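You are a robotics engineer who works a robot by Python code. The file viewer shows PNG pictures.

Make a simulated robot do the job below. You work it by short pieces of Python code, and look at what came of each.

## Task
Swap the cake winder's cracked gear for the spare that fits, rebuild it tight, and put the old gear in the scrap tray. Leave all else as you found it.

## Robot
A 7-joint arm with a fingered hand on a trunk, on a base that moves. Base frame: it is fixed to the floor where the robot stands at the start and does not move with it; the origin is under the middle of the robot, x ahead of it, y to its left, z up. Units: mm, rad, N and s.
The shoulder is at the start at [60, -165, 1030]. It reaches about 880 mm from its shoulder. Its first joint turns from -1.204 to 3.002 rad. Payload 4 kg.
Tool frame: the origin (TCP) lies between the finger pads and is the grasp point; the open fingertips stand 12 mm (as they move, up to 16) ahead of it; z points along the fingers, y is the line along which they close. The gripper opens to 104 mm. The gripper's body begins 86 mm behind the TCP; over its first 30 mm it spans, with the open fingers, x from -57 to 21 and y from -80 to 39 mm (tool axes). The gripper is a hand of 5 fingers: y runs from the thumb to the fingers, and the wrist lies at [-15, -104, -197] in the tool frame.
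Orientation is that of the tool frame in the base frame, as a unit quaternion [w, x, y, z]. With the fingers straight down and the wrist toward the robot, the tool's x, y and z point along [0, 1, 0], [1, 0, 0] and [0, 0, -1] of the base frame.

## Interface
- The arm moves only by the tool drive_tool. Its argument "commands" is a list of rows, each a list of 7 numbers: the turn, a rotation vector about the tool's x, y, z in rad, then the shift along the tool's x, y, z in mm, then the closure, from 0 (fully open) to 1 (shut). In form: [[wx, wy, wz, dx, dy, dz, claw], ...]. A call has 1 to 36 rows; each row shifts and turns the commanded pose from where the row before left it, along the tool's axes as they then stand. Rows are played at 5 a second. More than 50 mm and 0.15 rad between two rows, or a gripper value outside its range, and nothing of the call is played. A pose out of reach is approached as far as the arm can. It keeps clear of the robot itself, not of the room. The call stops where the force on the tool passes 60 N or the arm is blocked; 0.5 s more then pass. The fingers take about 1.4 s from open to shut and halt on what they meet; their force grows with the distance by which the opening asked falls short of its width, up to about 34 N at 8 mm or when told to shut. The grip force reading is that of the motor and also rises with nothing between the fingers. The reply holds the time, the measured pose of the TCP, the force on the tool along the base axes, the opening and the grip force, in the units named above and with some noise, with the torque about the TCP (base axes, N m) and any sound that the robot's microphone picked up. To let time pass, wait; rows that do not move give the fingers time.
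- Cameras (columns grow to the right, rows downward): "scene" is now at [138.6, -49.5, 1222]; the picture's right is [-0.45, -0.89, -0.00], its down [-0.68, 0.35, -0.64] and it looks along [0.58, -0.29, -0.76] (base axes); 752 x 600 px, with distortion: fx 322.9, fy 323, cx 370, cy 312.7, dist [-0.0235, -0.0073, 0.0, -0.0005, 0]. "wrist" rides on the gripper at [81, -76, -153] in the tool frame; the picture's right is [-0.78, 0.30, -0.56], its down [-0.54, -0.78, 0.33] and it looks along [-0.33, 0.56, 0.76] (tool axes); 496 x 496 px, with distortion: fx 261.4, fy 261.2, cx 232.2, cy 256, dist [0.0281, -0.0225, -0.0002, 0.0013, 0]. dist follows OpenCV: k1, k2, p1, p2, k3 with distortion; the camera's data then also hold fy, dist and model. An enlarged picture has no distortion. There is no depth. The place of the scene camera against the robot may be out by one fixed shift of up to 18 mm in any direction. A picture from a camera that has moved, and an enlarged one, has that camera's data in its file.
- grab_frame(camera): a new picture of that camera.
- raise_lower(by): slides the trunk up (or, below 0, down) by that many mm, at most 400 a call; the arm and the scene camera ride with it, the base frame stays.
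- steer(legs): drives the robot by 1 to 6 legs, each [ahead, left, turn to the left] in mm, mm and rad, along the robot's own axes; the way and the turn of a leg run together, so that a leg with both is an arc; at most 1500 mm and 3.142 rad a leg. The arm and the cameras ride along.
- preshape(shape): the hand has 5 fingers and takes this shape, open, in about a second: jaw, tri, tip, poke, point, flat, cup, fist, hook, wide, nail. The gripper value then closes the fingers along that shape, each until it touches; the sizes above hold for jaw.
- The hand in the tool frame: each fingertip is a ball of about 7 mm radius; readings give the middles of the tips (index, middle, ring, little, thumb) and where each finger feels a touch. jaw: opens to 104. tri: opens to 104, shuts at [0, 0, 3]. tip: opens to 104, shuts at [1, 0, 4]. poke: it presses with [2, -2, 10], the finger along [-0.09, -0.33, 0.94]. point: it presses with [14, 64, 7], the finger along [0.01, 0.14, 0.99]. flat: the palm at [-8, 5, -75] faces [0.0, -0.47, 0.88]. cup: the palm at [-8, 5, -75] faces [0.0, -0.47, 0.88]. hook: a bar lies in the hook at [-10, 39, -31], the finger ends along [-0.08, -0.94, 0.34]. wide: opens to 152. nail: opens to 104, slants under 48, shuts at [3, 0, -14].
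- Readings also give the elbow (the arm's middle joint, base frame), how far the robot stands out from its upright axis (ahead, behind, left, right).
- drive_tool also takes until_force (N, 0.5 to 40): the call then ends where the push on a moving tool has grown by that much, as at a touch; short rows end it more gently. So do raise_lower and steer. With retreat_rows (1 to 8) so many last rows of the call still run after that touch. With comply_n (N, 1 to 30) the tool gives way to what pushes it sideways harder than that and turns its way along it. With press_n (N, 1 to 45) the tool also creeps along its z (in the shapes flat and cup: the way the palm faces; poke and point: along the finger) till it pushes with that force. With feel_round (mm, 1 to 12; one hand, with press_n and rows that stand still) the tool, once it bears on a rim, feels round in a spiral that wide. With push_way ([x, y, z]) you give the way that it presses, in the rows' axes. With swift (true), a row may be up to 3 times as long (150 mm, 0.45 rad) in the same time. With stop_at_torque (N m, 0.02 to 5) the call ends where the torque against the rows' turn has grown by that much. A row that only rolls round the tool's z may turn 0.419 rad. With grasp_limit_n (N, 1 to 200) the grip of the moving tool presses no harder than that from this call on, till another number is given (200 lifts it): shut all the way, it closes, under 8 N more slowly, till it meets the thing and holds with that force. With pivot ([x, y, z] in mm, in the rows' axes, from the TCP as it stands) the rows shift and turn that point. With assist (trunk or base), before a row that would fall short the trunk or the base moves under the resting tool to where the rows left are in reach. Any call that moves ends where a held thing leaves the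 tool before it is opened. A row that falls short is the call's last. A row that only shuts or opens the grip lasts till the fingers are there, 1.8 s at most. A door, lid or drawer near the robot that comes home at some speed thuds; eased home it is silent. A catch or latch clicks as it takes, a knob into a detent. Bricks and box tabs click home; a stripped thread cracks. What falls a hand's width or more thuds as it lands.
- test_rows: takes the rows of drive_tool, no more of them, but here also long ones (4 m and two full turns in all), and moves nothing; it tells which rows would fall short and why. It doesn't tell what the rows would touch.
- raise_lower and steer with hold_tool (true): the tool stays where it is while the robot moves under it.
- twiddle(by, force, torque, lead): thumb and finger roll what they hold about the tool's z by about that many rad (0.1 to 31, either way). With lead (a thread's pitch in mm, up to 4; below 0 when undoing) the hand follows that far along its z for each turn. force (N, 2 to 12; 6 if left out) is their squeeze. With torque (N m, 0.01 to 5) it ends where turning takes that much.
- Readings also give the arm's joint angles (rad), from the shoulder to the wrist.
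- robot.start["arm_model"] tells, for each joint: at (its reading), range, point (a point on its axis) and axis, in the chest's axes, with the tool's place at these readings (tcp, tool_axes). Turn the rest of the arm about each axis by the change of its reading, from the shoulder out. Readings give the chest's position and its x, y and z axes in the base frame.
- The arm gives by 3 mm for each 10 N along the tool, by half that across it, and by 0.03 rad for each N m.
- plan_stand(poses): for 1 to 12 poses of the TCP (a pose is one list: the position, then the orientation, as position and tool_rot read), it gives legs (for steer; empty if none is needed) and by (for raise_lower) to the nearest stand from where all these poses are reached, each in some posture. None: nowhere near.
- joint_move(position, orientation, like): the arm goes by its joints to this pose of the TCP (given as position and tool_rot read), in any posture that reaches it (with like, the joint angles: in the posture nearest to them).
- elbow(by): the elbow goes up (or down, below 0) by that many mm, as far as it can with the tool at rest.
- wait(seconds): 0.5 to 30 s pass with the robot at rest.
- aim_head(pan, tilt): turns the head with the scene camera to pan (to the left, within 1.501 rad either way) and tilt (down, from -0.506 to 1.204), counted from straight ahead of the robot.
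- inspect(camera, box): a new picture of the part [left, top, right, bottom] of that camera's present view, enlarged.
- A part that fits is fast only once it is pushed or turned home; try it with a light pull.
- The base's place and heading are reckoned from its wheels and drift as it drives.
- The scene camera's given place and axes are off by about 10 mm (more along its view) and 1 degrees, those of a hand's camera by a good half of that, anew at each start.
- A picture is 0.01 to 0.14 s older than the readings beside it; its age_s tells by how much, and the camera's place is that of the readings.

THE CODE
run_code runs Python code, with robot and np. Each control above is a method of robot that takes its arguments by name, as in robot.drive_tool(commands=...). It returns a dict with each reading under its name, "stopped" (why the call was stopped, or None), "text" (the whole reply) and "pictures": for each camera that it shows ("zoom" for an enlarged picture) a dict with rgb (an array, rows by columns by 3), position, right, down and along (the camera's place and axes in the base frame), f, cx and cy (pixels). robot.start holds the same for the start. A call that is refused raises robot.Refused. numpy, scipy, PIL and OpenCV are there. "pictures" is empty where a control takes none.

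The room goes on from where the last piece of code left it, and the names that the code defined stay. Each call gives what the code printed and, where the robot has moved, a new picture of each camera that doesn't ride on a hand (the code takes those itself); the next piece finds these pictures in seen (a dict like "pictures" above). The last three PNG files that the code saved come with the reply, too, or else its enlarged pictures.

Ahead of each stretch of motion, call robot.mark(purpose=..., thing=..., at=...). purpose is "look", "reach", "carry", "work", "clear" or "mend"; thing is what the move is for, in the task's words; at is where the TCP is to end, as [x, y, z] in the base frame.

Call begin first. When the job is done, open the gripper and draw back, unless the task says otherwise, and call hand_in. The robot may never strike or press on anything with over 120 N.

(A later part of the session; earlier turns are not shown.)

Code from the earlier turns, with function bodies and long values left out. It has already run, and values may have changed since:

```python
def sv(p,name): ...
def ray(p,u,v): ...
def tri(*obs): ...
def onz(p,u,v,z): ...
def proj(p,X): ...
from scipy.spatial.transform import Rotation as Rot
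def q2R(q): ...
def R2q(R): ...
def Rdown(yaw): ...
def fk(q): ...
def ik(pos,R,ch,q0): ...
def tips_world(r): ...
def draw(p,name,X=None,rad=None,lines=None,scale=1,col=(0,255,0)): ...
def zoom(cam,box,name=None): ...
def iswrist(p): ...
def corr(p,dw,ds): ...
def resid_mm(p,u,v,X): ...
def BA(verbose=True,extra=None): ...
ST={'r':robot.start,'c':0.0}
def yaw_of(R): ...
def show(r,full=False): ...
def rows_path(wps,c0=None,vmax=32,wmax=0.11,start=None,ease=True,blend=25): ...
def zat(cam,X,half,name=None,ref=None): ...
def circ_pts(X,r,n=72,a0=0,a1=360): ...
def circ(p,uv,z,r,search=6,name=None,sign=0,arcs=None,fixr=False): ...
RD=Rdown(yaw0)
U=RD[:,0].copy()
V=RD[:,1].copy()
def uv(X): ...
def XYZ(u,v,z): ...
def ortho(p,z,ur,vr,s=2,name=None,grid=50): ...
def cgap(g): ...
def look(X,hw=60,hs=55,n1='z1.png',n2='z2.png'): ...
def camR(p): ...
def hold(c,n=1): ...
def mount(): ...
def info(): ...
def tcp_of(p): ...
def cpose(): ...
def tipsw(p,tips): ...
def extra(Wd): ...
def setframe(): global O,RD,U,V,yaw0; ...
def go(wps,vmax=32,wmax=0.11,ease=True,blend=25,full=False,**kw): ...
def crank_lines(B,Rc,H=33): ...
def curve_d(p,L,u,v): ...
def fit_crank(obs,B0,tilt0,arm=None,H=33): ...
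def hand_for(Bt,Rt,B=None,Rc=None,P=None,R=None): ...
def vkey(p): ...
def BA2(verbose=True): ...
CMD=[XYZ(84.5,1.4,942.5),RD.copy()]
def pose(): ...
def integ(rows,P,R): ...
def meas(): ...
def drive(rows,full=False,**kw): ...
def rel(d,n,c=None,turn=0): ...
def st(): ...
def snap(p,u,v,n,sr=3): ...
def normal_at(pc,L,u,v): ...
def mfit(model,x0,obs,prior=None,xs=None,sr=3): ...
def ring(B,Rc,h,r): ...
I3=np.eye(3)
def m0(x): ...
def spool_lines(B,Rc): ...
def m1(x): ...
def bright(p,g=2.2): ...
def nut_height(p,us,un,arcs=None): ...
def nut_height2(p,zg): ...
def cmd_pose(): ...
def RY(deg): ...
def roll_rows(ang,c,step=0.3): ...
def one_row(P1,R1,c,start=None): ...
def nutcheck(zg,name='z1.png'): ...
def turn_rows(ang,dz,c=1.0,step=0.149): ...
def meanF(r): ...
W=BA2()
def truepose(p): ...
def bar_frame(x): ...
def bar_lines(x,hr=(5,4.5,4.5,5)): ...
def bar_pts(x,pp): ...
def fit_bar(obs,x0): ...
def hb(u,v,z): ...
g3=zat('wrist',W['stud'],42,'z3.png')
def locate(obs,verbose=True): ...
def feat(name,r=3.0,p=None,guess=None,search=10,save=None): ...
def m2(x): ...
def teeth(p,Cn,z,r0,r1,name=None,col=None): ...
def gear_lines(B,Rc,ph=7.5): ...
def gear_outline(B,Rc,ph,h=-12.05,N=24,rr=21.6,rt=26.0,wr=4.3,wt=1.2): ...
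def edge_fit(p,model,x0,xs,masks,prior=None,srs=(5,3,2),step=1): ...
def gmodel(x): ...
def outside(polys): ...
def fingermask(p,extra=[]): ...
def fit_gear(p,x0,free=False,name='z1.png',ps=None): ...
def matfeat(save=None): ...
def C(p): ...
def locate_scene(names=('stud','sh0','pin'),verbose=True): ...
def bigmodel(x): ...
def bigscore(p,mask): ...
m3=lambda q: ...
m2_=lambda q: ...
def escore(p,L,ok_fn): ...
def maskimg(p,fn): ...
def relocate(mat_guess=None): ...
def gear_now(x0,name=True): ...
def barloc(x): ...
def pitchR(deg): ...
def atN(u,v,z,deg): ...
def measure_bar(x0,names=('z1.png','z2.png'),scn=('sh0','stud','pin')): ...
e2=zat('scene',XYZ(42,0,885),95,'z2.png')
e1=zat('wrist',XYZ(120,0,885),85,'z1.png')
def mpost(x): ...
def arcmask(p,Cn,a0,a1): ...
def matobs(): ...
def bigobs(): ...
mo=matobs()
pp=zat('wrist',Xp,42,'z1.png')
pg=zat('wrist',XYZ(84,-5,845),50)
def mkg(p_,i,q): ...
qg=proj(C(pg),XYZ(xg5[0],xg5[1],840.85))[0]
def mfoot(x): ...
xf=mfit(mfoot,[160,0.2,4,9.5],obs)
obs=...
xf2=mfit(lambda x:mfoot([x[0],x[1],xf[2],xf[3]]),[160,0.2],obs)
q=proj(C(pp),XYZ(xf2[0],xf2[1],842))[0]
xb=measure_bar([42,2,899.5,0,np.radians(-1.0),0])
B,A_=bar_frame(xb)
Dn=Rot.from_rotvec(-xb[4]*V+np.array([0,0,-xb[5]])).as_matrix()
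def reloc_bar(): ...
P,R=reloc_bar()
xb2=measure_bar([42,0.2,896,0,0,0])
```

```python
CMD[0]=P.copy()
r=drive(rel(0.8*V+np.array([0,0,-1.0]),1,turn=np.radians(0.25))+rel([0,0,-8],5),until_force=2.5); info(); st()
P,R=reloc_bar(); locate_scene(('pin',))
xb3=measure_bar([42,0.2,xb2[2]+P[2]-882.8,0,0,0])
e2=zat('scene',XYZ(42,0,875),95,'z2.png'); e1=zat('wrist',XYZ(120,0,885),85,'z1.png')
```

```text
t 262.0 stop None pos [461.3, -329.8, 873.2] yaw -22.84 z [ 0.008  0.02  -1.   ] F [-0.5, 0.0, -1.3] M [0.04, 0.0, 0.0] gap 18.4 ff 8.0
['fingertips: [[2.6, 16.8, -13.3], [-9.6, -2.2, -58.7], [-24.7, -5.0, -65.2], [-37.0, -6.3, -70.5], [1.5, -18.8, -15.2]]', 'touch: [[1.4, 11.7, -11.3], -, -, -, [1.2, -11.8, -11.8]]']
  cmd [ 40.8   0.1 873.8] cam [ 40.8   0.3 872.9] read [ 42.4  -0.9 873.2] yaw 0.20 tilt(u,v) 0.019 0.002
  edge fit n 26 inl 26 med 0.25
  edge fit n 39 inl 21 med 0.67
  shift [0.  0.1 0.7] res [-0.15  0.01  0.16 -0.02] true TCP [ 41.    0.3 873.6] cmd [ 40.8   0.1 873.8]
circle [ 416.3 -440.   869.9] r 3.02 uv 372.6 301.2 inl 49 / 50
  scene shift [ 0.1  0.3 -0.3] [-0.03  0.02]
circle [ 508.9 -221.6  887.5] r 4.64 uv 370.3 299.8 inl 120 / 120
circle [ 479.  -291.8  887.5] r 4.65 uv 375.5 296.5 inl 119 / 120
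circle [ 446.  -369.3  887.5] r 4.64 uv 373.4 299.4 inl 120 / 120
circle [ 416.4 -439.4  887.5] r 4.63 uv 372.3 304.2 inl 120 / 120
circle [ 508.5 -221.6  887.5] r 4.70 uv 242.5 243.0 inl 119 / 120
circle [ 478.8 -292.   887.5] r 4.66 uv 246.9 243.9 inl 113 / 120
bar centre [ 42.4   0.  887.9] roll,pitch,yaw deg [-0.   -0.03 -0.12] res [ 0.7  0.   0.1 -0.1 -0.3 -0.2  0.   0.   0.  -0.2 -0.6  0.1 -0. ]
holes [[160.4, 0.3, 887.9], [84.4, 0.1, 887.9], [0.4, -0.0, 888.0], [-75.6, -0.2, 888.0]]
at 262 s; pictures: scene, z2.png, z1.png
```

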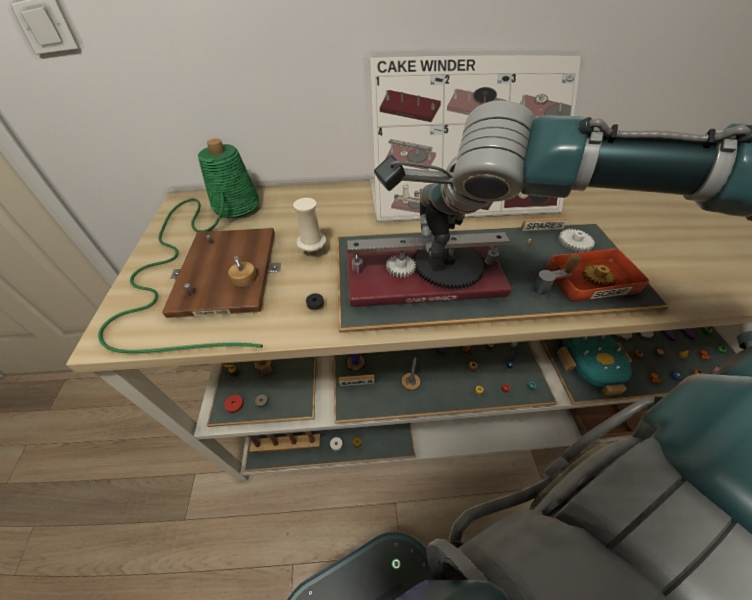

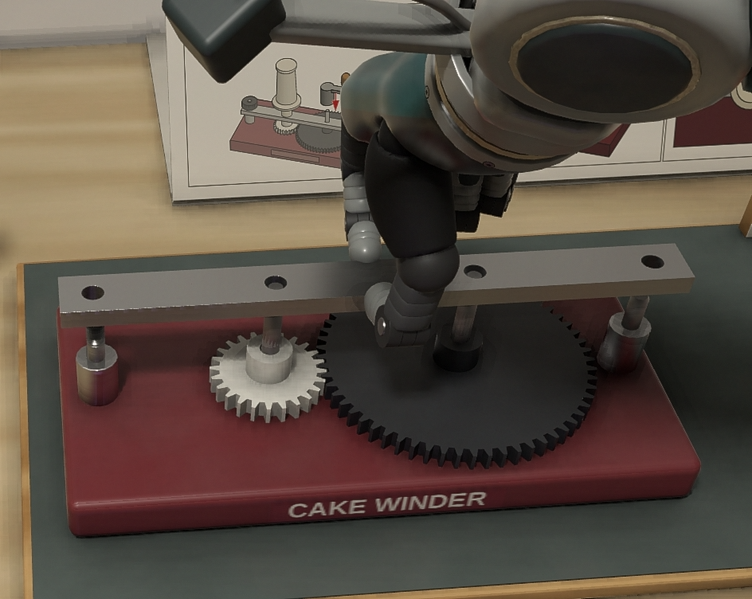

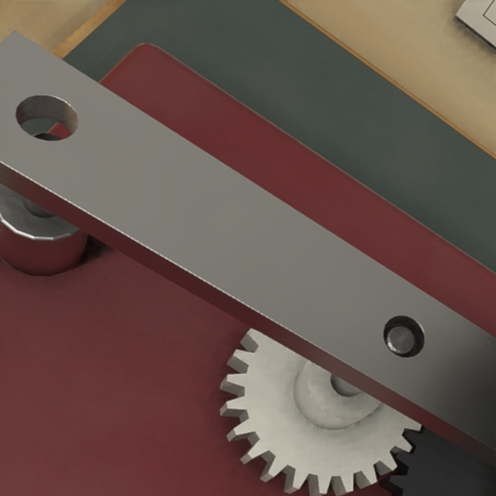

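```python
CMD[0]=P.copy()
r=drive(rel([0,0,-30],12),until_force=3.5); info(); st()
P,R=locate([matobs(),feat('stud')]); locate_scene(('pin','stud'))
e2=zat('scene',XYZ(42,0,865),95); e1=zat('wrist',XYZ(120,0,865),85)
xs0=np.array([42,0.2,861.7,0,0,0])
draw(C(e1),'z1.png',lines=bar_lines(xs0,[4.6]*4),scale=1.5); draw(C(e2),'z2.png',lines=bar_lines(xs0,[4.6]*4),scale=1.5)
```

```text
t 265.1 stop stopped in row 12: the force on the tool changed by as much as was asked; the commanded pose now lies on the row's line, as far along as the tool got pos [461.9, -330.6, 847.2] yaw -22.84 z [ 0.008  0.02  -1.   ] F [0.0, 0.3, -0.6] M [-0.03, -0.02, 0.01] gap 18.8 ff 8.0
['fingertips: [[2.6, 16.8, -13.3], [-9.6, -2.2, -58.7], [-24.7, -5.0, -65.2], [-37.0, -6.3, -70.5], [1.5, -18.8, -15.2]]', 'touch: [[1.5, 11.6, -11.1], -, -, -, [0.9, -12.2, -11.9]]', "stopped in row 12: the force on the tool changed by as much as was asked; the commanded pose now lies on the row's line, as far along as the tool got"]
  cmd [ 41.    0.3 847.5] cam [ 40.4   1.2 847.7] read [ 41.9  -0.  847.2] yaw 0.12 tilt(u,v) 0.019 0.001
  edge fit n 26 inl 26 med 0.19
circle [ 509.1 -222.   877.8] r 2.99 uv 253.1 240.1 inl 118 / 118
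  shift [-0.6  0.2 -0.4] res [-0.12 -0.09  0.1   0.11] true TCP [ 40.4   0.6 847.3] cmd [ 41.    0.3 847.5]
circle [ 416.2 -440.1  869.9] r 2.97 uv 373.0 301.3 inl 104 / 108
circle [ 508.1 -221.9  877.8] r 2.98 uv 373.6 300.6 inl 120 / 120
  scene shift [ 0.4 -0.1 -0.5] [-0.15  0.12  0.14 -0.12]
at 265 s; pictures: scene, z1.png, z2.png
```

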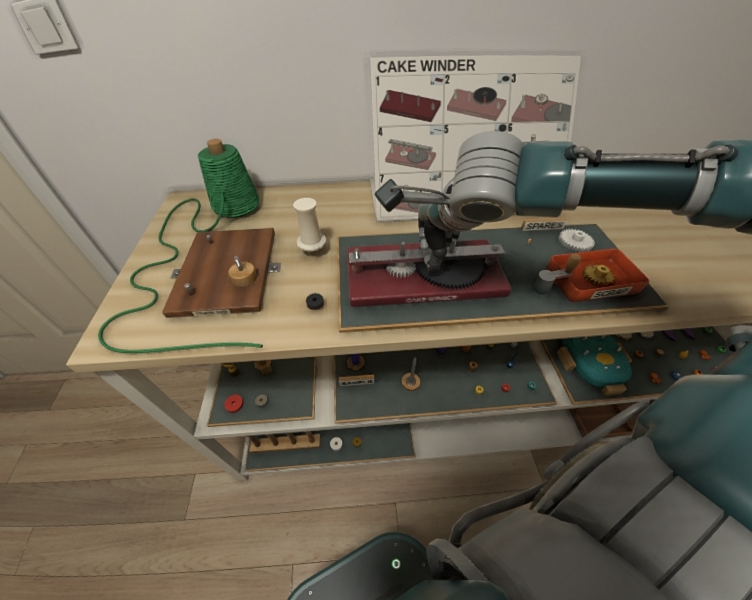

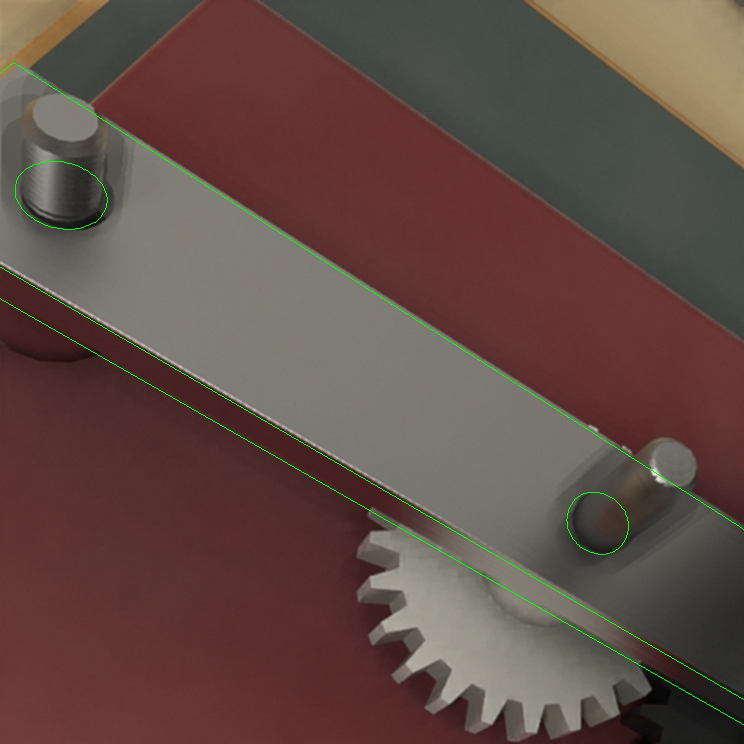

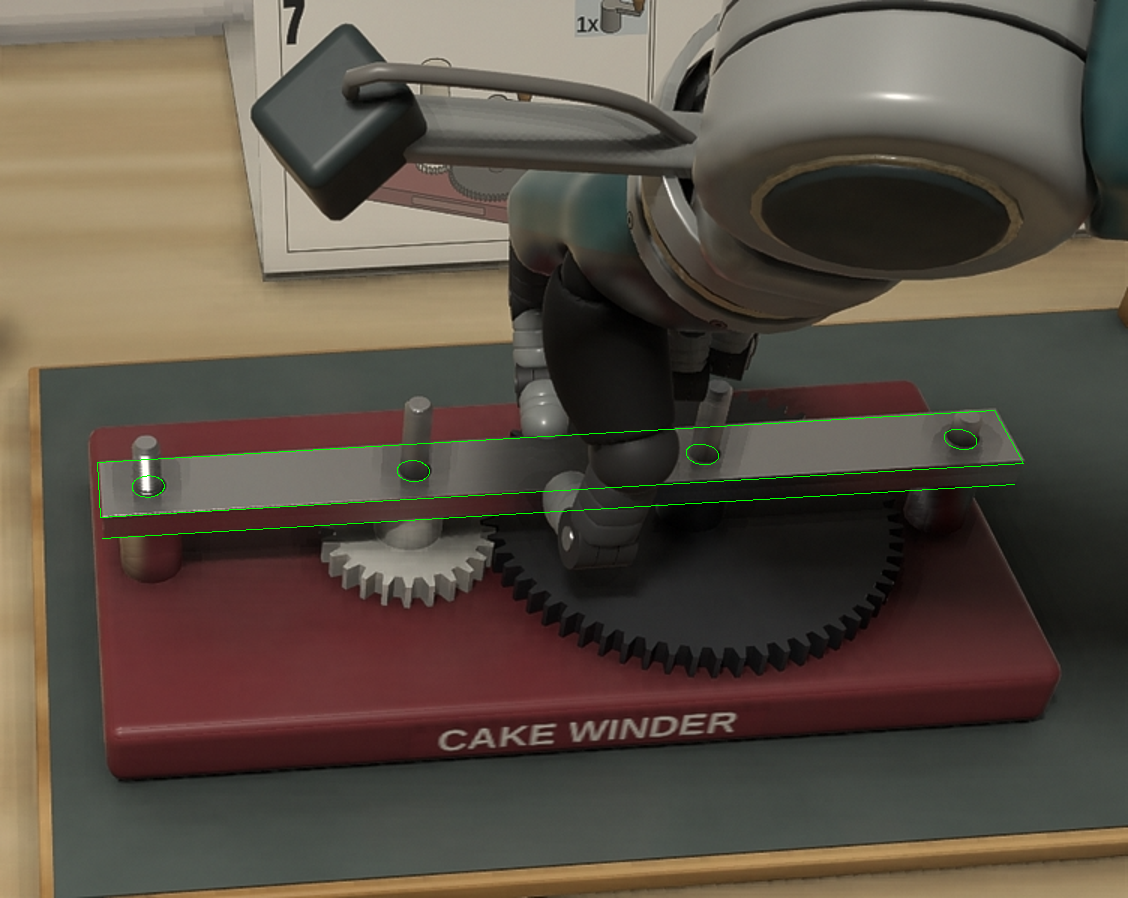

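```python
CMD[0]=P.copy()
robot.mark(purpose='clear',thing='bridge',at=XYZ(41,0,905).round(0).tolist())
r=drive(hold(cgap(40))); info()
robot.mark(purpose='reach',thing='thumb nut',at=XYZ(235,-46,816).round(0).tolist())
r=go([(XYZ(41,0,915),RD,cgap(44)),(XYZ(235,-46,915),RD,cgap(90)),(XYZ(235,-46,858),RD,cgap(100))],vmax=30,blend=25)
r=robot.preshape(shape='tip'); ST['r']=r; ST['c']=0.0; show(r); info(); P,R=st()
n1=zat('wrist',XYZ(235,-46,816),42); draw(bright(n1,1.4),'z1.png'); n2=zat('scene',XYZ(120,0,850),95,'z2.png')
```

```text
t 266.8 stop None pos [461.4, -331.0, 846.9] yaw -22.84 z [ 0.008  0.02  -1.   ] F [0.6, 0.4, 0.8] M [0.0, 0.0, -0.01] gap 41.5 ff 0.1
['mean force: [-0.03, -0.07, -0.18]', 'fingertips: [[1.5, 27.6, -14.4], [-9.7, -3.3, -47.2], [-25.1, -6.7, -55.8], [-37.3, -8.2, -63.0], [0.5, -27.6, -14.5]]']
t 269.8 stop None pos [493.9, -135.5, 857.6] yaw -22.84 z [-0.001  0.002 -1.   ] F [-0.4, -0.3, 0.3] M [-0.02, 0.0, 0.0] gap 93.9 ff 0.1
t 271.0 stop None pos [493.9, -135.5, 858.0] yaw -22.84 z [ 0.001  0.003 -1.   ] F [-0.5, 0.2, 0.2] M [0.03, 0.01, -0.02] gap 96.6 ff 0.1
['fingertips: [[-0.6, 58.5, 1.6], [-9.7, -3.3, -47.2], [-24.6, -7.5, -55.3], [-37.5, -8.3, -61.9], [-0.1, -59.8, 2.0]]']
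  cmd [235. -46. 858.] cam [233.5 -48.3 857.6] read [234.  -46.5 858. ] yaw 0.09 tilt(u,v) 0.001 -0.001
at 274 s; pictures: scene, z1.png, z2.png
```

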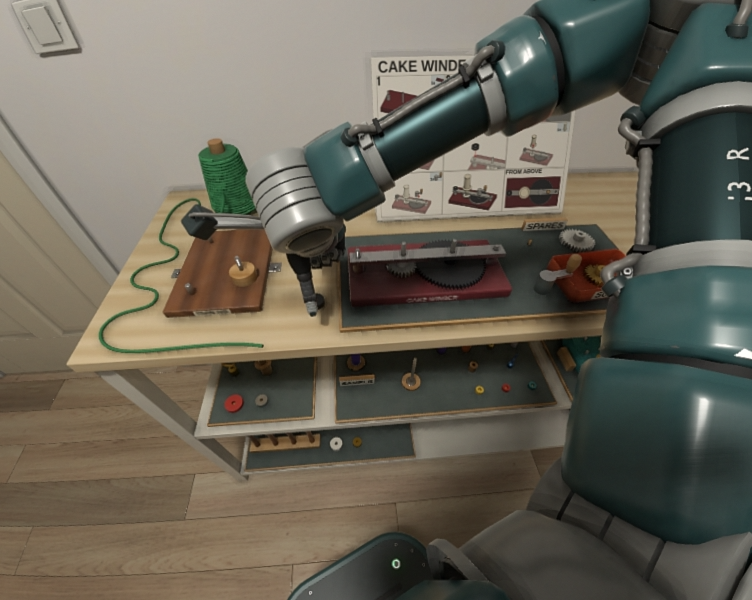

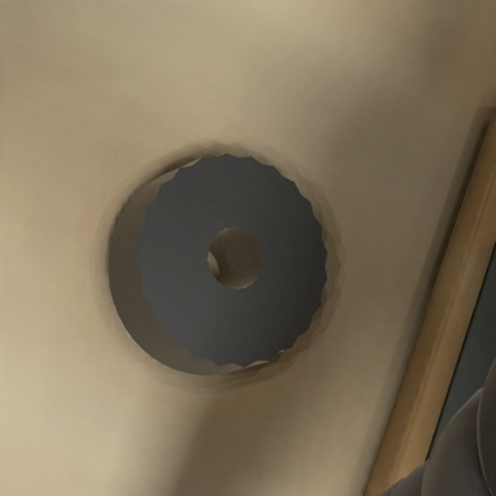

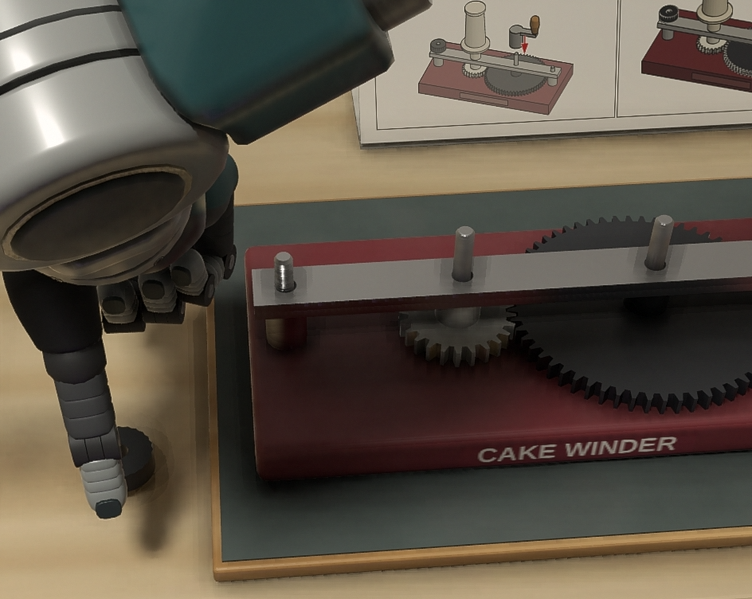

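```python
def nut_in_tool(p,zg,guess=None,search=16):
    pb=bright(p,1.4); P,R=truepose(p)
    q=guess or proj(C(p),np.array([P[0],P[1],zg]))[0]
    o=circ(pb,q,zg,14.6,search=search); X=onz(C(p),o[1],o[2],zg)
    return X,(R.T@(X-P))
X,t=nut_in_tool(n1,816.4,(234,260)); print(uv(X),t.round(1))
CMD[0]=P.copy()
r=go([(X+R@np.array([0.2,1.2,1.0]),RD,cgap(42))],vmax=14); P,R=st(); info()
n2=zat('wrist',P,42); X,t=nut_in_tool(n2,816.4); print(uv(X),t.round(1)); draw(C(bright(n2,1.4)),'z1.png',lines=[circ_pts(X,14.6)])
```

```text
circle [ 492.9 -132.6  816.4] r 14.60 uv 235.2 257.5 inl 100 / 109
[236.3 -48.6 816.4] [ 2.8 -0.2 41.1]
t 278.0 stop None pos [497.4, -132.0, 814.6] yaw -22.84 z [ 0.001  0.003 -1.   ] F [0.0, -1.2, 0.1] M [-0.02, -0.03, 0.02] gap 47.1 ff 3.6
  cmd [236.5 -47.4 815.4] cam [237.  -45.2 814.6] read [238.6 -44.7 814.6] yaw 0.15 tilt(u,v) -0.001 -0.001
['fingertips: [[0.0, 30.2, 3.7], [-9.2, -4.3, -47.7], [-24.6, -7.5, -55.3], [-36.6, -7.6, -62.1], [0.6, -33.1, 3.2]]']
circle [ 493.3 -134.   816.4] r 14.56 uv 261.5 269.7 inl 113 / 116
[235.2 -47.7 816.4] [-1.8 -2.5 -1.8]
at 278 s; pictures: scene, z1.png
```

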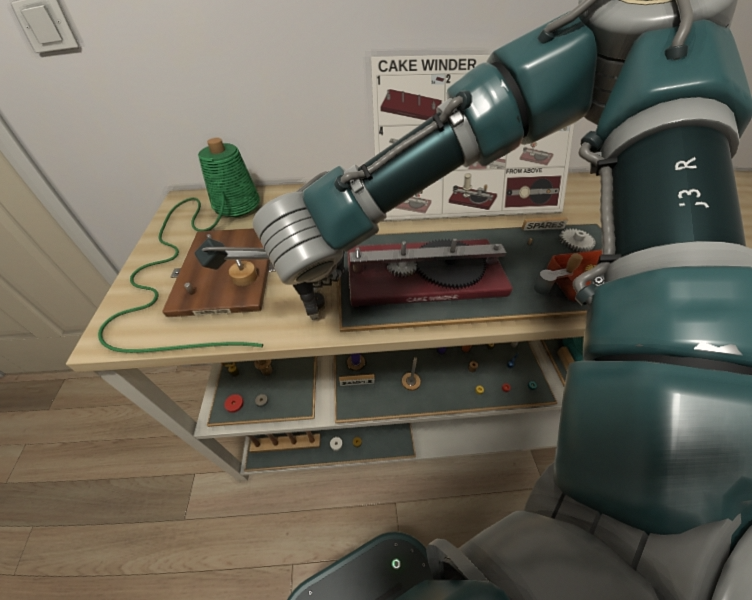

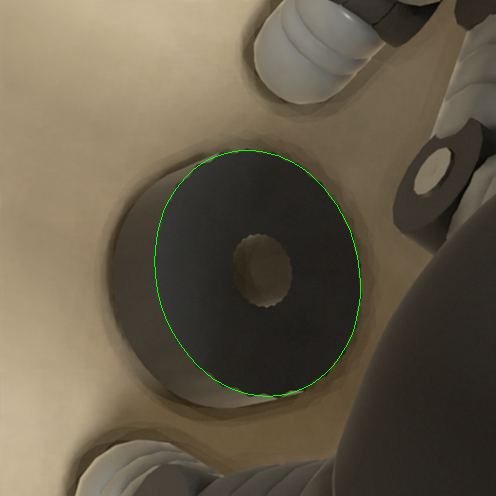

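```python
r=drive(rel(-1.6*U-1.0*V+np.array([0,0,0.4]),1,c=cgap(36))+hold(1.0),grasp_limit_n=8); info(); P,R=st()
n2=zat('wrist',P,42); X,t=nut_in_tool(n2,816.4); print(uv(X),t.round(1))
CMD[0]=XYZ(235.2,-47,815.2)
robot.mark(purpose='carry',thing='thumb nut',at=XYZ(160,0.2,881).round(0).tolist())
r=go([(XYZ(235,-47,862),RD,1.0),(XYZ(222,-38,905),RY(30),1.0),(XYZ(160,0.2,905),RY(128),1.0),(XYZ(160,0.2,897),RY(135),1.0)],vmax=24,wmax=0.135,blend=18); P,R=st(); info()
n3=zat('wrist',P+[0,0,-8],55); draw(bright(n3,1.4),'z1.png'); n4=zat('scene',XYZ(160,0,885),52); draw(bright(n4,1.3),'z2.png')
```

```text
t 279.9 stop None pos [496.3, -132.3, 814.9] yaw -22.84 z [ 0.001  0.003 -1.   ] F [-0.6, -0.2, 0.5] M [0.0, 0.02, 0.0] gap 25.5 ff 7.8
['fingertips: [[1.1, 15.3, 3.9], [-9.5, -3.7, -52.3], [-24.8, -7.0, -60.8], [-35.9, -7.4, -67.2], [0.3, -22.3, 3.4]]', 'touch: [[1.0, 11.9, 4.4], -, -, -, [-0.1, -17.7, 3.3]]']
  cmd [234.9 -48.4 815.8] cam [237.7 -46.2 816.3] read [237.9 -45.6 814.9] yaw 0.09 tilt(u,v) -0.002 -0.002
circle [ 493.3 -132.2  816.4] r 14.65 uv 248.8 265.9 inl 77 / 97
[236.9 -48.4 816.4] [-0.9 -2.2 -0.1]
t 284.8 stop None pos [508.3, -222.2, 896.9] yaw 112.37 z [-0.005  0.005 -1.   ] F [-0.2, -0.5, -0.3] M [0.02, -0.04, 0.01] gap 24.0 ff 8.4
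  cmd [160.    0.2 897. ] cam [160.3  -0.3 898.1] read [159.8   0.5 896.9] yaw 135.30 tilt(u,v) 0.005 -0.005
['fingertips: [[0.0, 16.5, 3.5], [-7.9, -1.9, -59.3], [-24.8, -3.8, -66.0], [-37.1, -6.4, -69.4], [0.3, -22.3, 3.4]]', 'touch: [[0.6, 11.4, 4.3], -, -, -, [-0.5, -16.3, 3.1]]']
at 285 s; pictures: scene, z1.png, z2.png
```

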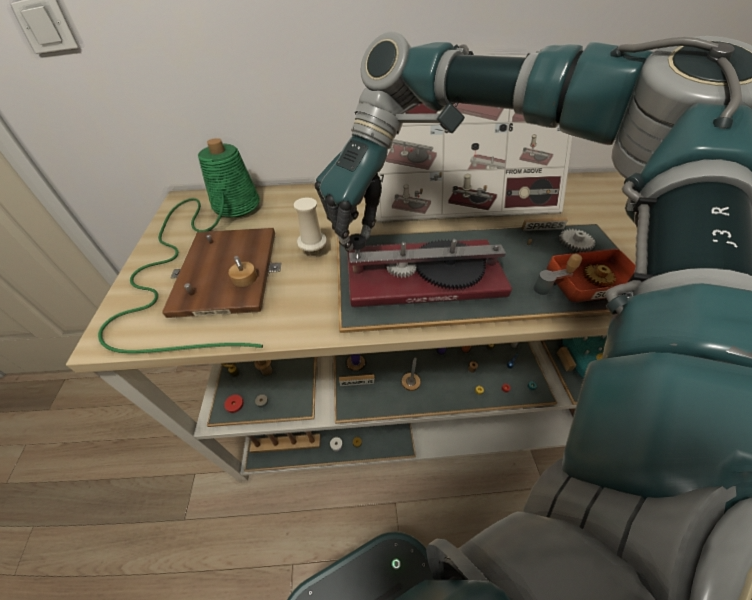

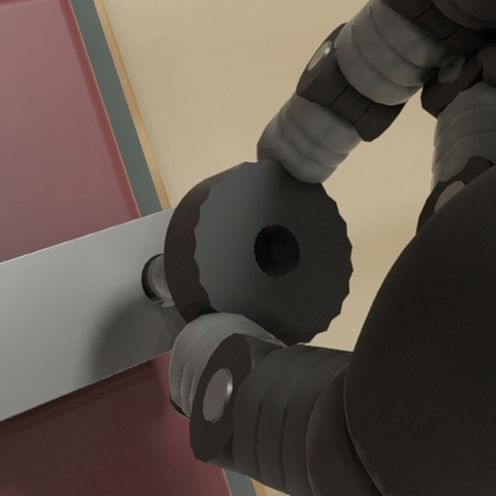

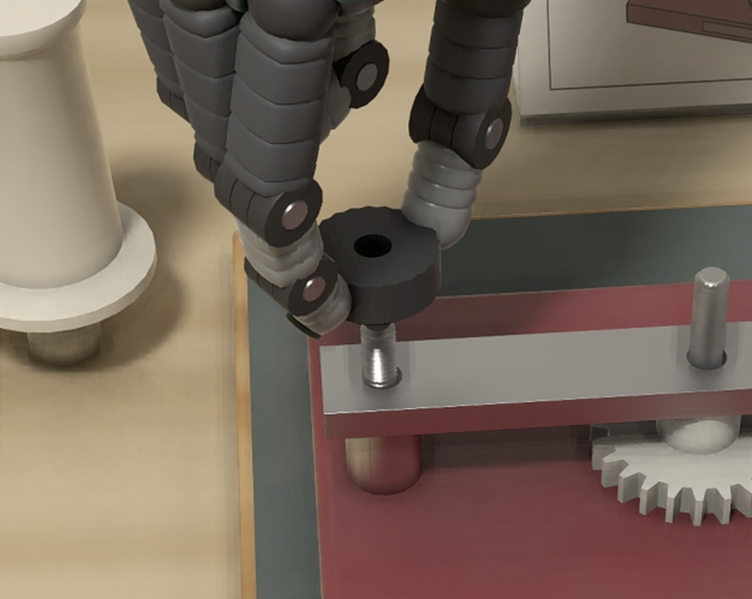

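```python
locate_scene(('sh84','sh0','pin'))
wf=robot.grab_frame(camera='wrist')['pictures']['wrist']
draw(C(wf),'z3.png',[W['sh84'],W['sh0'],W['matBL'],W['barFL'],W['barBL']],scale=1.5)
nb=zat('scene',XYZ(160,0,870),52)
print('bar corners by scene',uv(onz(C(n4),321,346,861.7)),uv(onz(C(n4),325,414,861.7)))
```

```text
circle [ 478.4 -292.   885.9] r 3.10 uv 372.8 301.1 inl 91 / 95
circle [ 445.8 -369.7  885.9] r 3.07 uv 377.5 299.6 inl 96 / 105
circle [ 416.2 -439.9  869.9] r 3.11 uv 377.5 302.4 inl 88 / 100
  scene shift [ 0.2  0.3 -0.1] [-0.02 -0.2   0.03  0.12 -0.04  0.08]
bar corners by scene [173.6  12.5 861.7] [173.6 -11.6 861.7]
at 285 s; pictures: z3.png
```

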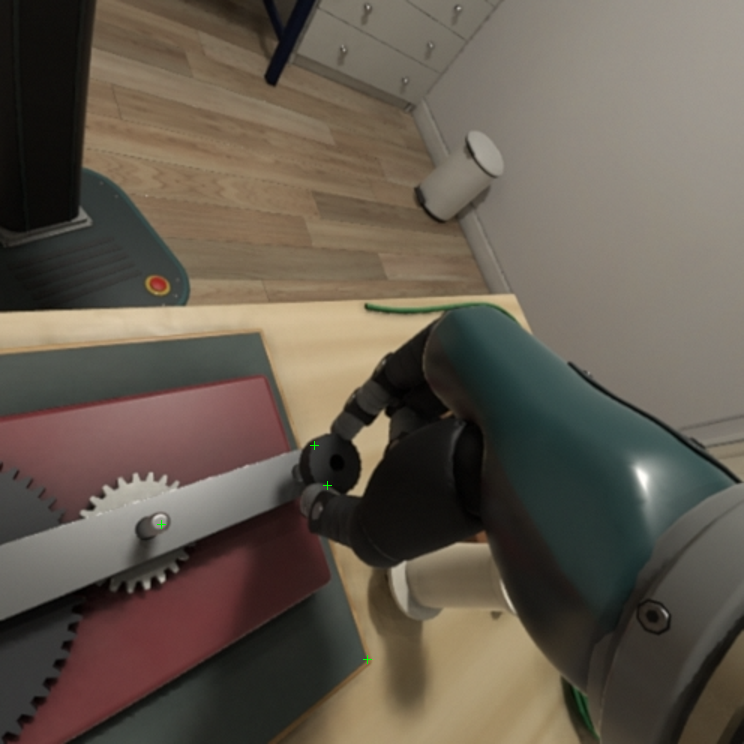

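```python
P,R=locate([matobs(),feat('sh84',search=8,save='z3.png')])
def nmodel(x):
    B=XYZ(*x[:3]); Rc=Rot.from_rotvec(x[3]*U+x[4]*V).as_matrix()
    return [ring(B,Rc,0,14.65),ring(B,Rc,0,4.2),ring(B,Rc,-10.1,14.7),ring(B,Rc,-15,8)]
n3b=bright(n3,1.4); n4b=bright(n4,1.3)
obs=[(n3b,0,[(246,161),(213,178),(195,212),(192,250),(201,290),(330,328),(350,290),(353,250),(342,212)]),
     (n3b,1,[(275,224),(255,245),(262,272),(280,279),(299,255),(293,233)]),
     (n3b,2,[(190,188),(170,215),(164,250),(170,290),(185,315)]),
     (n4b,0,[(335,213),(370,206),(400,211),(437,235),(438,255),(415,278),(380,286),(352,284)]),
     (n4b,1,[(354,245),(373,234),(392,245),(373,257)]),
     (n4b,2,[(360,323),(385,324),(415,315),(438,294)])]
xn=mfit(nmodel,[160,1,897,0,0],obs,xs=[1,1,1,.02,.02]); Rn=Rot.from_rotvec(xn[3]*U+xn[4]*V).as_matrix()
print(xn[:3],np.degrees(xn[3:]),'foot',uv(XYZ(*xn[:3])-15*Rn[:,2]),'in tool',(R.T@(XYZ(*xn[:3])-P)).round(1))
draw(C(n3b),'z1.png',lines=nmodel(xn)+[ring(XYZ(160,0.2,861.7),I3,0,4)],scale=1.5); draw(C(n4b),'z2.png',lines=nmodel(xn)+[ring(XYZ(160,0.2,861.7),I3,0,4)],scale=1.5)
```

```text
edge fit n 26 inl 26 med 0.22
circle [ 478.7 -291.8  885.9] r 3.05 uv 245.6 249.9 inl 89 / 89
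  shift [ 0.   0.2 -0.6] res [ 0.01 -0.07 -0.01  0.07] true TCP [160.5  -0.3 897.6] cmd [160.    0.2 897. ]
fit rms 1.91 max 7.3
[159.695   1.384 898.078] [0.597 0.827] foot [159.9   1.2 883.1] in tool [-0.6 -1.8 -0.5]
at 285 s; pictures: z3.png, z1.png, z2.png
```

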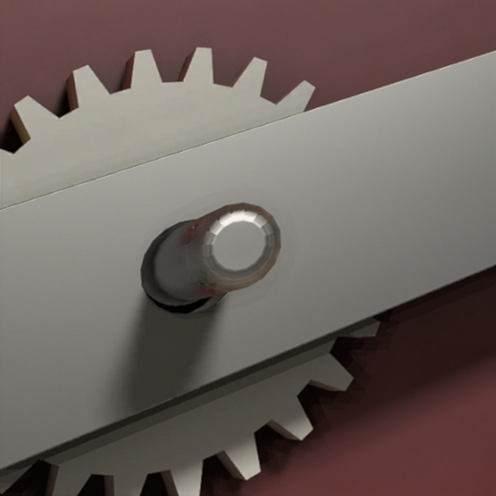

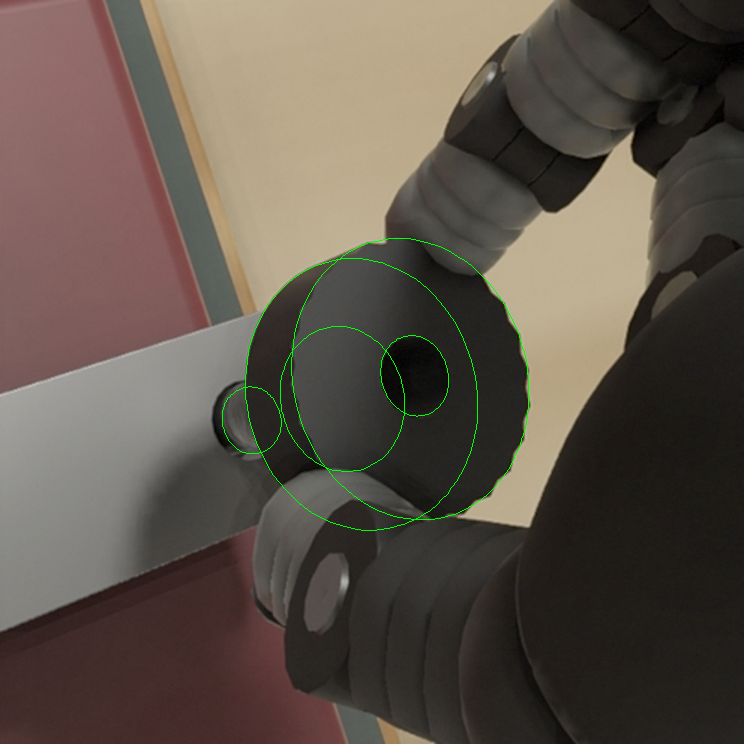

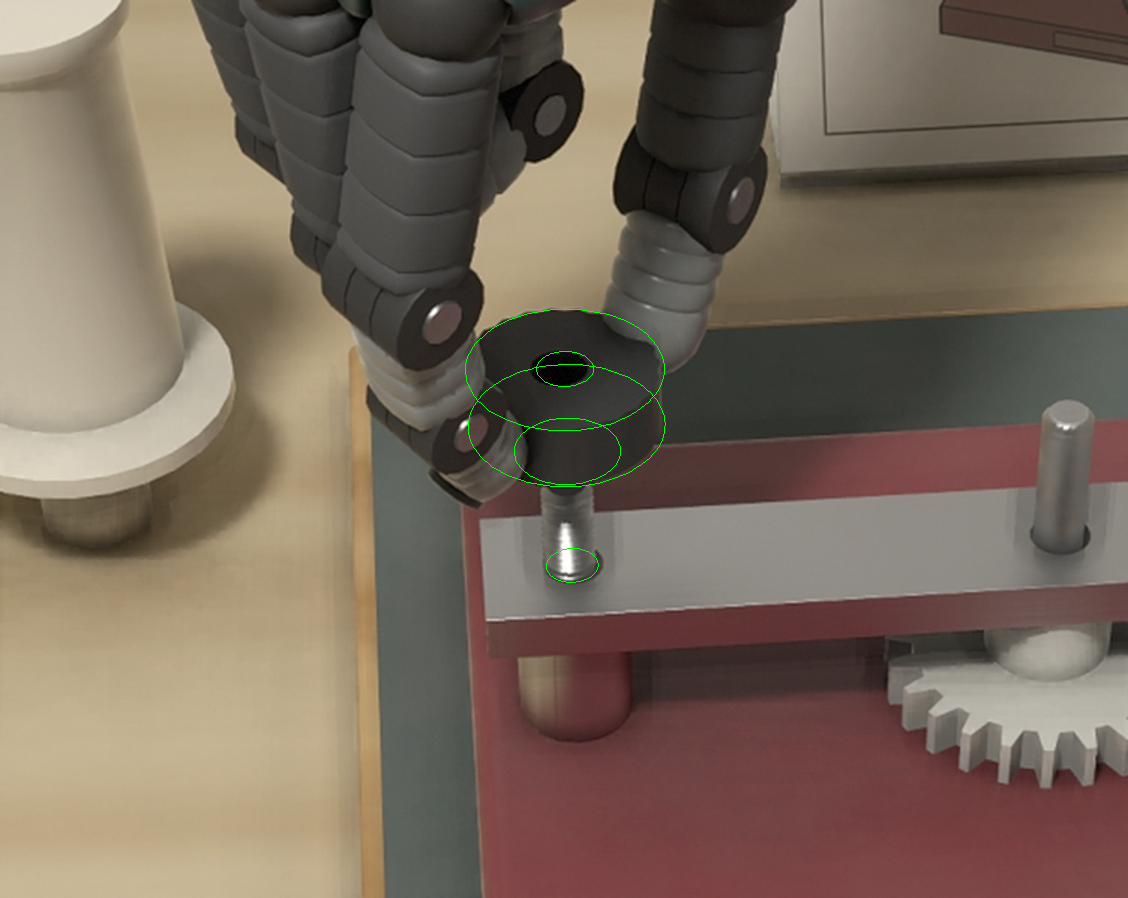

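```python
CMD[0]=P.copy()
r=drive(rel(0.3*U-1.0*V+np.array([0,0,-2.0]),1)+rel([0,0,-19],9),until_force=2.5); info(); st()
P,R=locate([matobs(),feat('sh84',search=8)]); locate_scene(('sh84','sh0','pin'))
def nut_now(zg,names=('z1.png','z2.png')):
    a=bright(zat('wrist',XYZ(160,0.2,zg-4),45),1.4); b=bright(zat('scene',XYZ(160,0,zg-5),52),1.3)
    oa=circ(a,proj(C(a),XYZ(160,0.2,zg))[0],zg,14.6,search=14)
    ob=circ(b,proj(C(b),XYZ(160,0.2,zg))[0],zg,4.2,search=6)
    o_,d_=ray(C(b),ob[1],ob[2]); S=XYZ(160.1,0.2,0); t=((S-o_)[:2]@d_[:2])/(d_[:2]@d_[:2]); print('  nut top z by scene %.2f'%(o_+t*d_)[2])
    o_,d_=ray(C(a),oa[1],oa[2]); t=((S-o_)[:2]@d_[:2])/(d_[:2]@d_[:2]); print('  nut top z by wrist %.2f'%(o_+t*d_)[2])
    x=[160.1,0.2,zg,0,0]
    draw(C(a),names[0],lines=nmodel(x)[:3]); draw(C(b),names[1],lines=nmodel(x)[:3],scale=1.5)
nut_now(P[2]+0.5)
```

```text
t 286.4 stop stopped in row 5: the force on the tool changed by as much as was asked; the commanded pose now lies on the row's line, as far along as the tool got pos [508.5, -219.6, 890.1] yaw 112.26 z [-0.005  0.005 -1.   ] F [0.0, -0.1, 0.5] M [0.02, 0.0, 0.0] gap 23.8 ff 7.7
['fingertips: [[0.0, 16.5, 3.5], [-7.9, -1.9, -59.3], [-24.8, -3.8, -66.0], [-37.1, -6.4, -69.4], [0.0, -21.1, 2.2]]', 'touch: [[1.5, 13.5, 3.7], -, -, -, [0.2, -16.2, 2.9]]', "stopped in row 5: the force on the tool changed by as much as was asked; the commanded pose now lies on the row's line, as far along as the tool got"]
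  cmd [160.6  -0.7 890.6] cam [161.3   0.1 891. ] read [162.3  -0.3 890.1] yaw 135.06 tilt(u,v) 0.004 -0.006
  edge fit n 26 inl 26 med 0.02
circle [ 478.5 -291.8  885.9] r 3.06 uv 248.7 246.8 inl 119 / 119
  shift [ 0.1  0.5 -1.5] res [ 0.07 -0.26 -0.09  0.27] true TCP [161.8   0.  889.5] cmd [160.6  -0.7 890.6]
circle [ 478.3 -291.9  885.9] r 3.15 uv 379.6 299.2 inl 93 / 101
circle [ 445.6 -369.5  885.9] r 3.11 uv 376.7 301.3 inl 91 / 99
circle [ 416.2 -439.8  869.9] r 3.08 uv 376.7 303.7 inl 91 / 99
  scene shift [ 0.2  0.2 -0.1] [-0.03 -0.2   0.06  0.08 -0.06  0.12]
circle [ 509.9 -221.7  890. ] r 14.08 uv 271.4 250.3 inl 70 / 103
circle [ 510.8 -221.9  890. ] r 4.04 uv 371.1 273.6 inl 118 / 120
  nut top z by scene 891.89
  nut top z by wrist 891.21
at 286 s; pictures: scene, z1.png, z2.png
```

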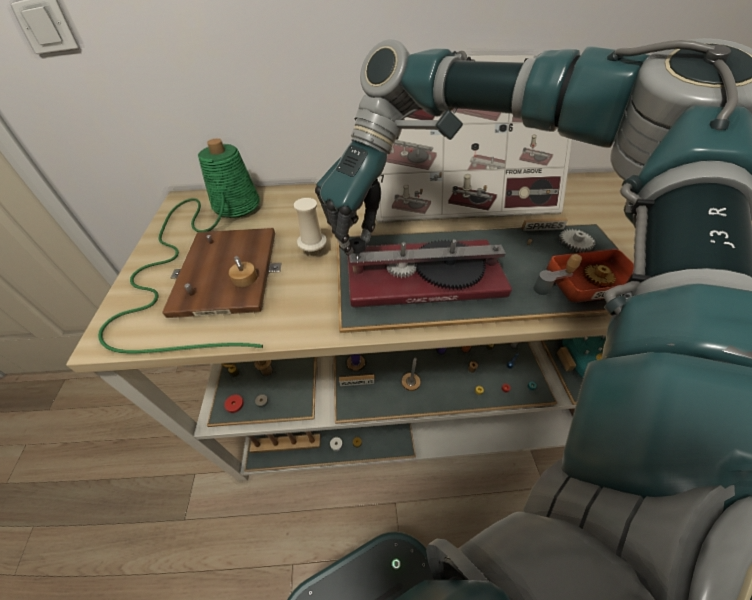

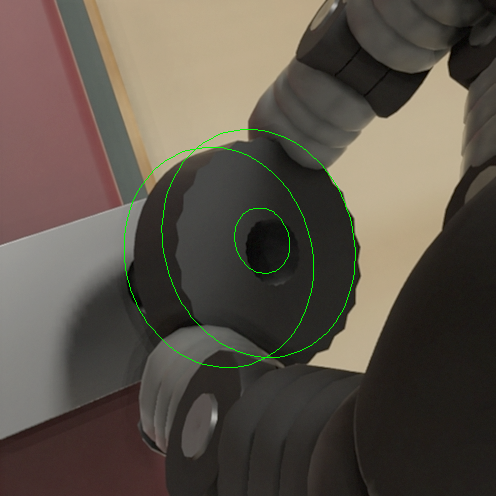

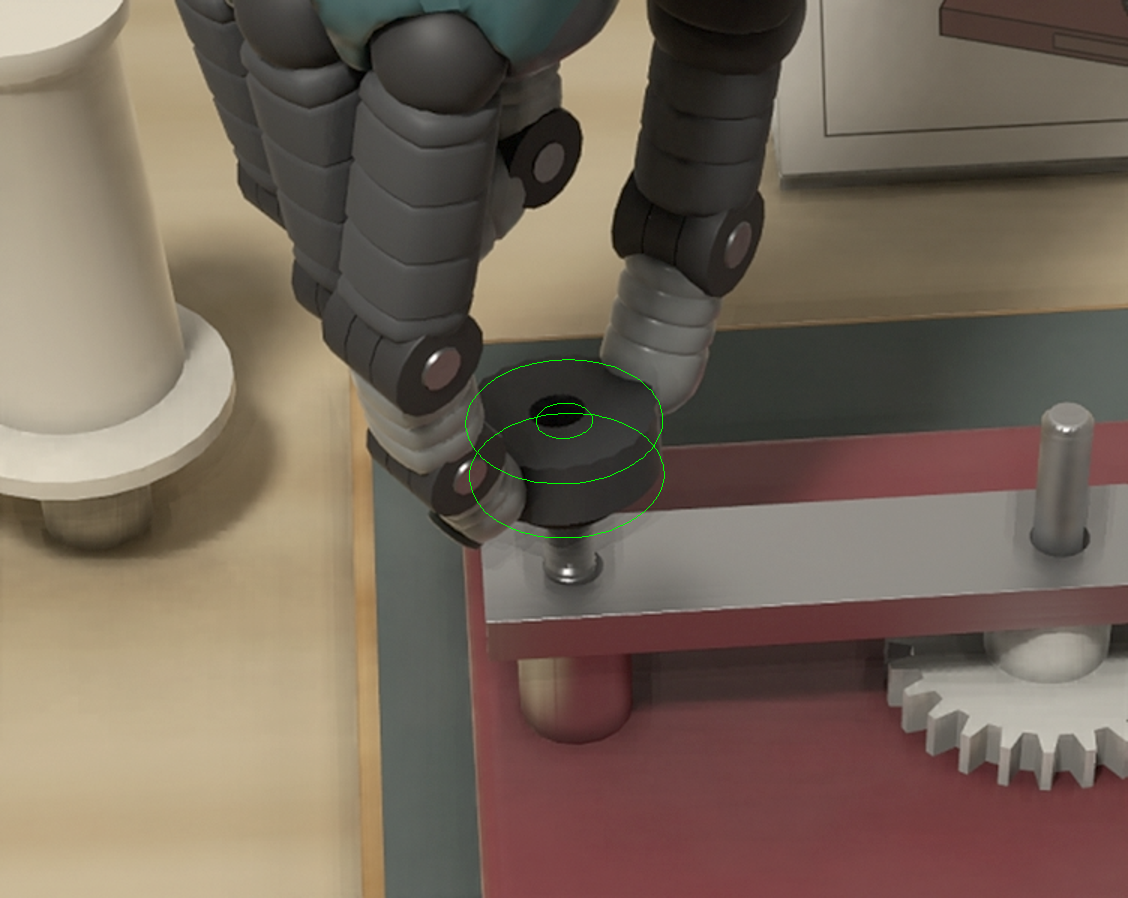

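```python
a=bright(zat('wrist',XYZ(160,0.2,886),45),1.4); b=bright(zat('scene',XYZ(160,0,885),52),1.3)
obs=[(a,0,[(245,141),(205,155),(183,195),(177,245),(188,295),(205,325),(325,347),(352,305),(360,255),(350,215)]),
     (a,1,[(270,219),(247,243),(256,275),(277,284),(298,260),(290,230)]),
     (a,2,[(165,168),(143,200),(134,245),(140,290),(158,325)]),
     (b,0,[(335,242),(370,237),(398,242),(437,270),(432,290),(410,305),(375,312),(350,310)]),
     (b,1,[(353,274),(372,263),(390,274),(372,284)]),
     (b,2,[(358,351),(385,350),(415,339),(438,315)])]
xn=mfit(nmodel,[161,1,891,0,0],obs,xs=[1,1,1,.02,.02],sr=4); Rn=Rot.from_rotvec(xn[3]*U+xn[4]*V).as_matrix()
print(xn[:3],np.degrees(xn[3:]),'axis',(Rn[:,2]@U).round(3),(Rn[:,2]@V).round(3),'foot',uv(XYZ(*xn[:3])-15*Rn[:,2]),'in tool',(R.T@(XYZ(*xn[:3])-P)).round(1))
draw(C(a),'z1.png',lines=nmodel(xn),scale=1.5); draw(C(b),'z2.png',lines=nmodel(xn),scale=1.5)
```

```text
fit rms 1.96 max 9.7
[160.761   1.932 890.43 ] [ 3.422 -3.362] axis 0.059 0.06 foot [159.9   1.  875.5] in tool [-0.6 -2.1 -1. ]
at 286 s; pictures: z1.png, z2.png
```

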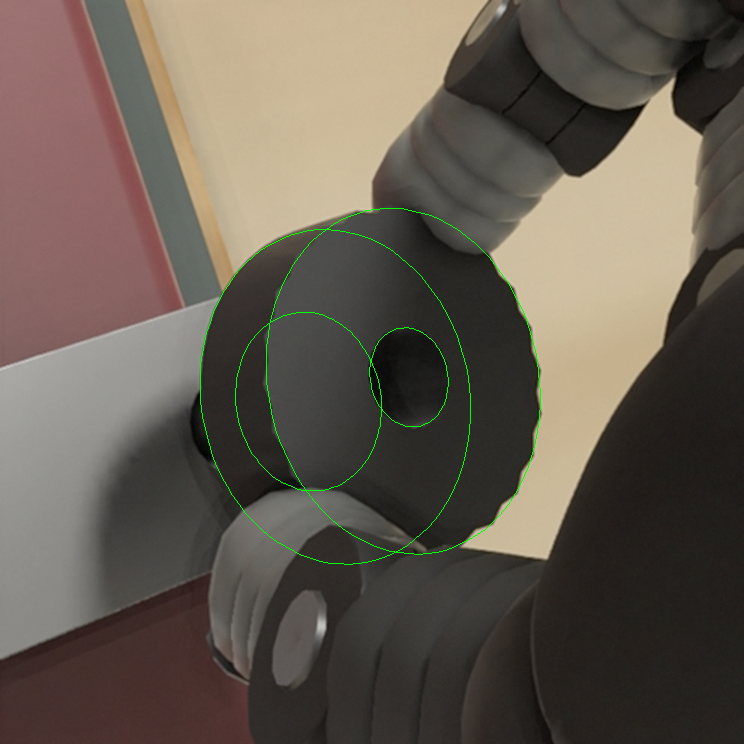

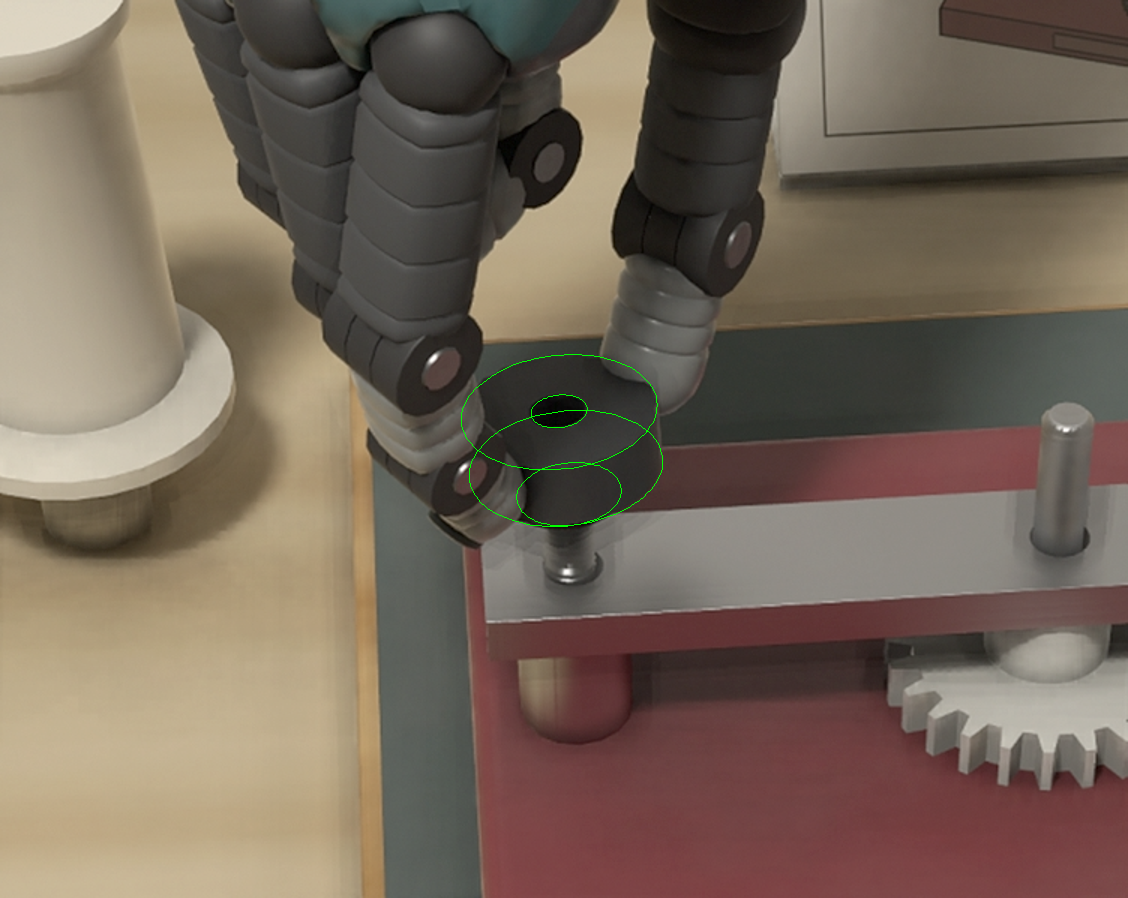

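```python
CMD[0]=P.copy()
r=drive(rel(-0.8*U-1.7*V+np.array([0,0,0.3]),1)+hold(1.0,1)+rel([0,0,-13],8),until_force=4); info(); st()
P,R=locate([matobs(),feat('sh84',search=8)]); locate_scene(('sh84','sh0','pin'))
nut_now(P[2]+1.0)
```

```text
t 288.7 stop None pos [507.3, -219.4, 878.6] yaw 112.26 z [-0.     0.002 -1.   ] F [-0.3, -1.3, 2.4] M [-0.01, 0.01, -0.01] gap 24.2 ff 7.5
['fingertips: [[0.0, 16.5, 3.5], [-7.9, -1.9, -59.3], [-24.8, -3.8, -66.0], [-37.1, -6.4, -69.4], [0.0, -21.1, 2.2]]', 'touch: [[1.3, 13.8, 3.6], -, -, -, [-0.1, -15.8, 2.8]]']
  cmd [161.   -1.7 876.8] cam [160.5  -1.3 880.1] read [162.   -1.5 878.6] yaw 135.15 tilt(u,v) 0.004 0.002
  edge fit n 26 inl 26 med 0.22
circle [ 479.  -291.3  885.9] r 3.02 uv 255.2 250.1 inl 69 / 69
  shift [-0.3  0.2 -1.2] res [ 0.19 -0.38 -0.21  0.39] true TCP [160.5  -1.7 878.8] cmd [161.   -1.7 876.8]
circle [ 478.4 -291.9  885.9] r 3.10 uv 379.1 302.8 inl 94 / 100
circle [ 445.7 -369.6  885.9] r 3.08 uv 376.4 297.7 inl 89 / 101
circle [ 416.3 -439.9  869.9] r 3.04 uv 376.7 299.9 inl 95 / 107
  scene shift [ 0.2  0.2 -0.2] [-0.02 -0.24  0.06  0.07 -0.07  0.18]
circle [ 507.6 -222.   879.8] r 14.61 uv 262.6 241.9 inl 97 / 111
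circle [ 508.9 -221.8  879.8] r 4.26 uv 375.8 282.1 inl 120 / 120
  nut top z by scene 880.35
  nut top z by wrist 879.25
at 289 s; pictures: scene, z1.png, z2.png
```

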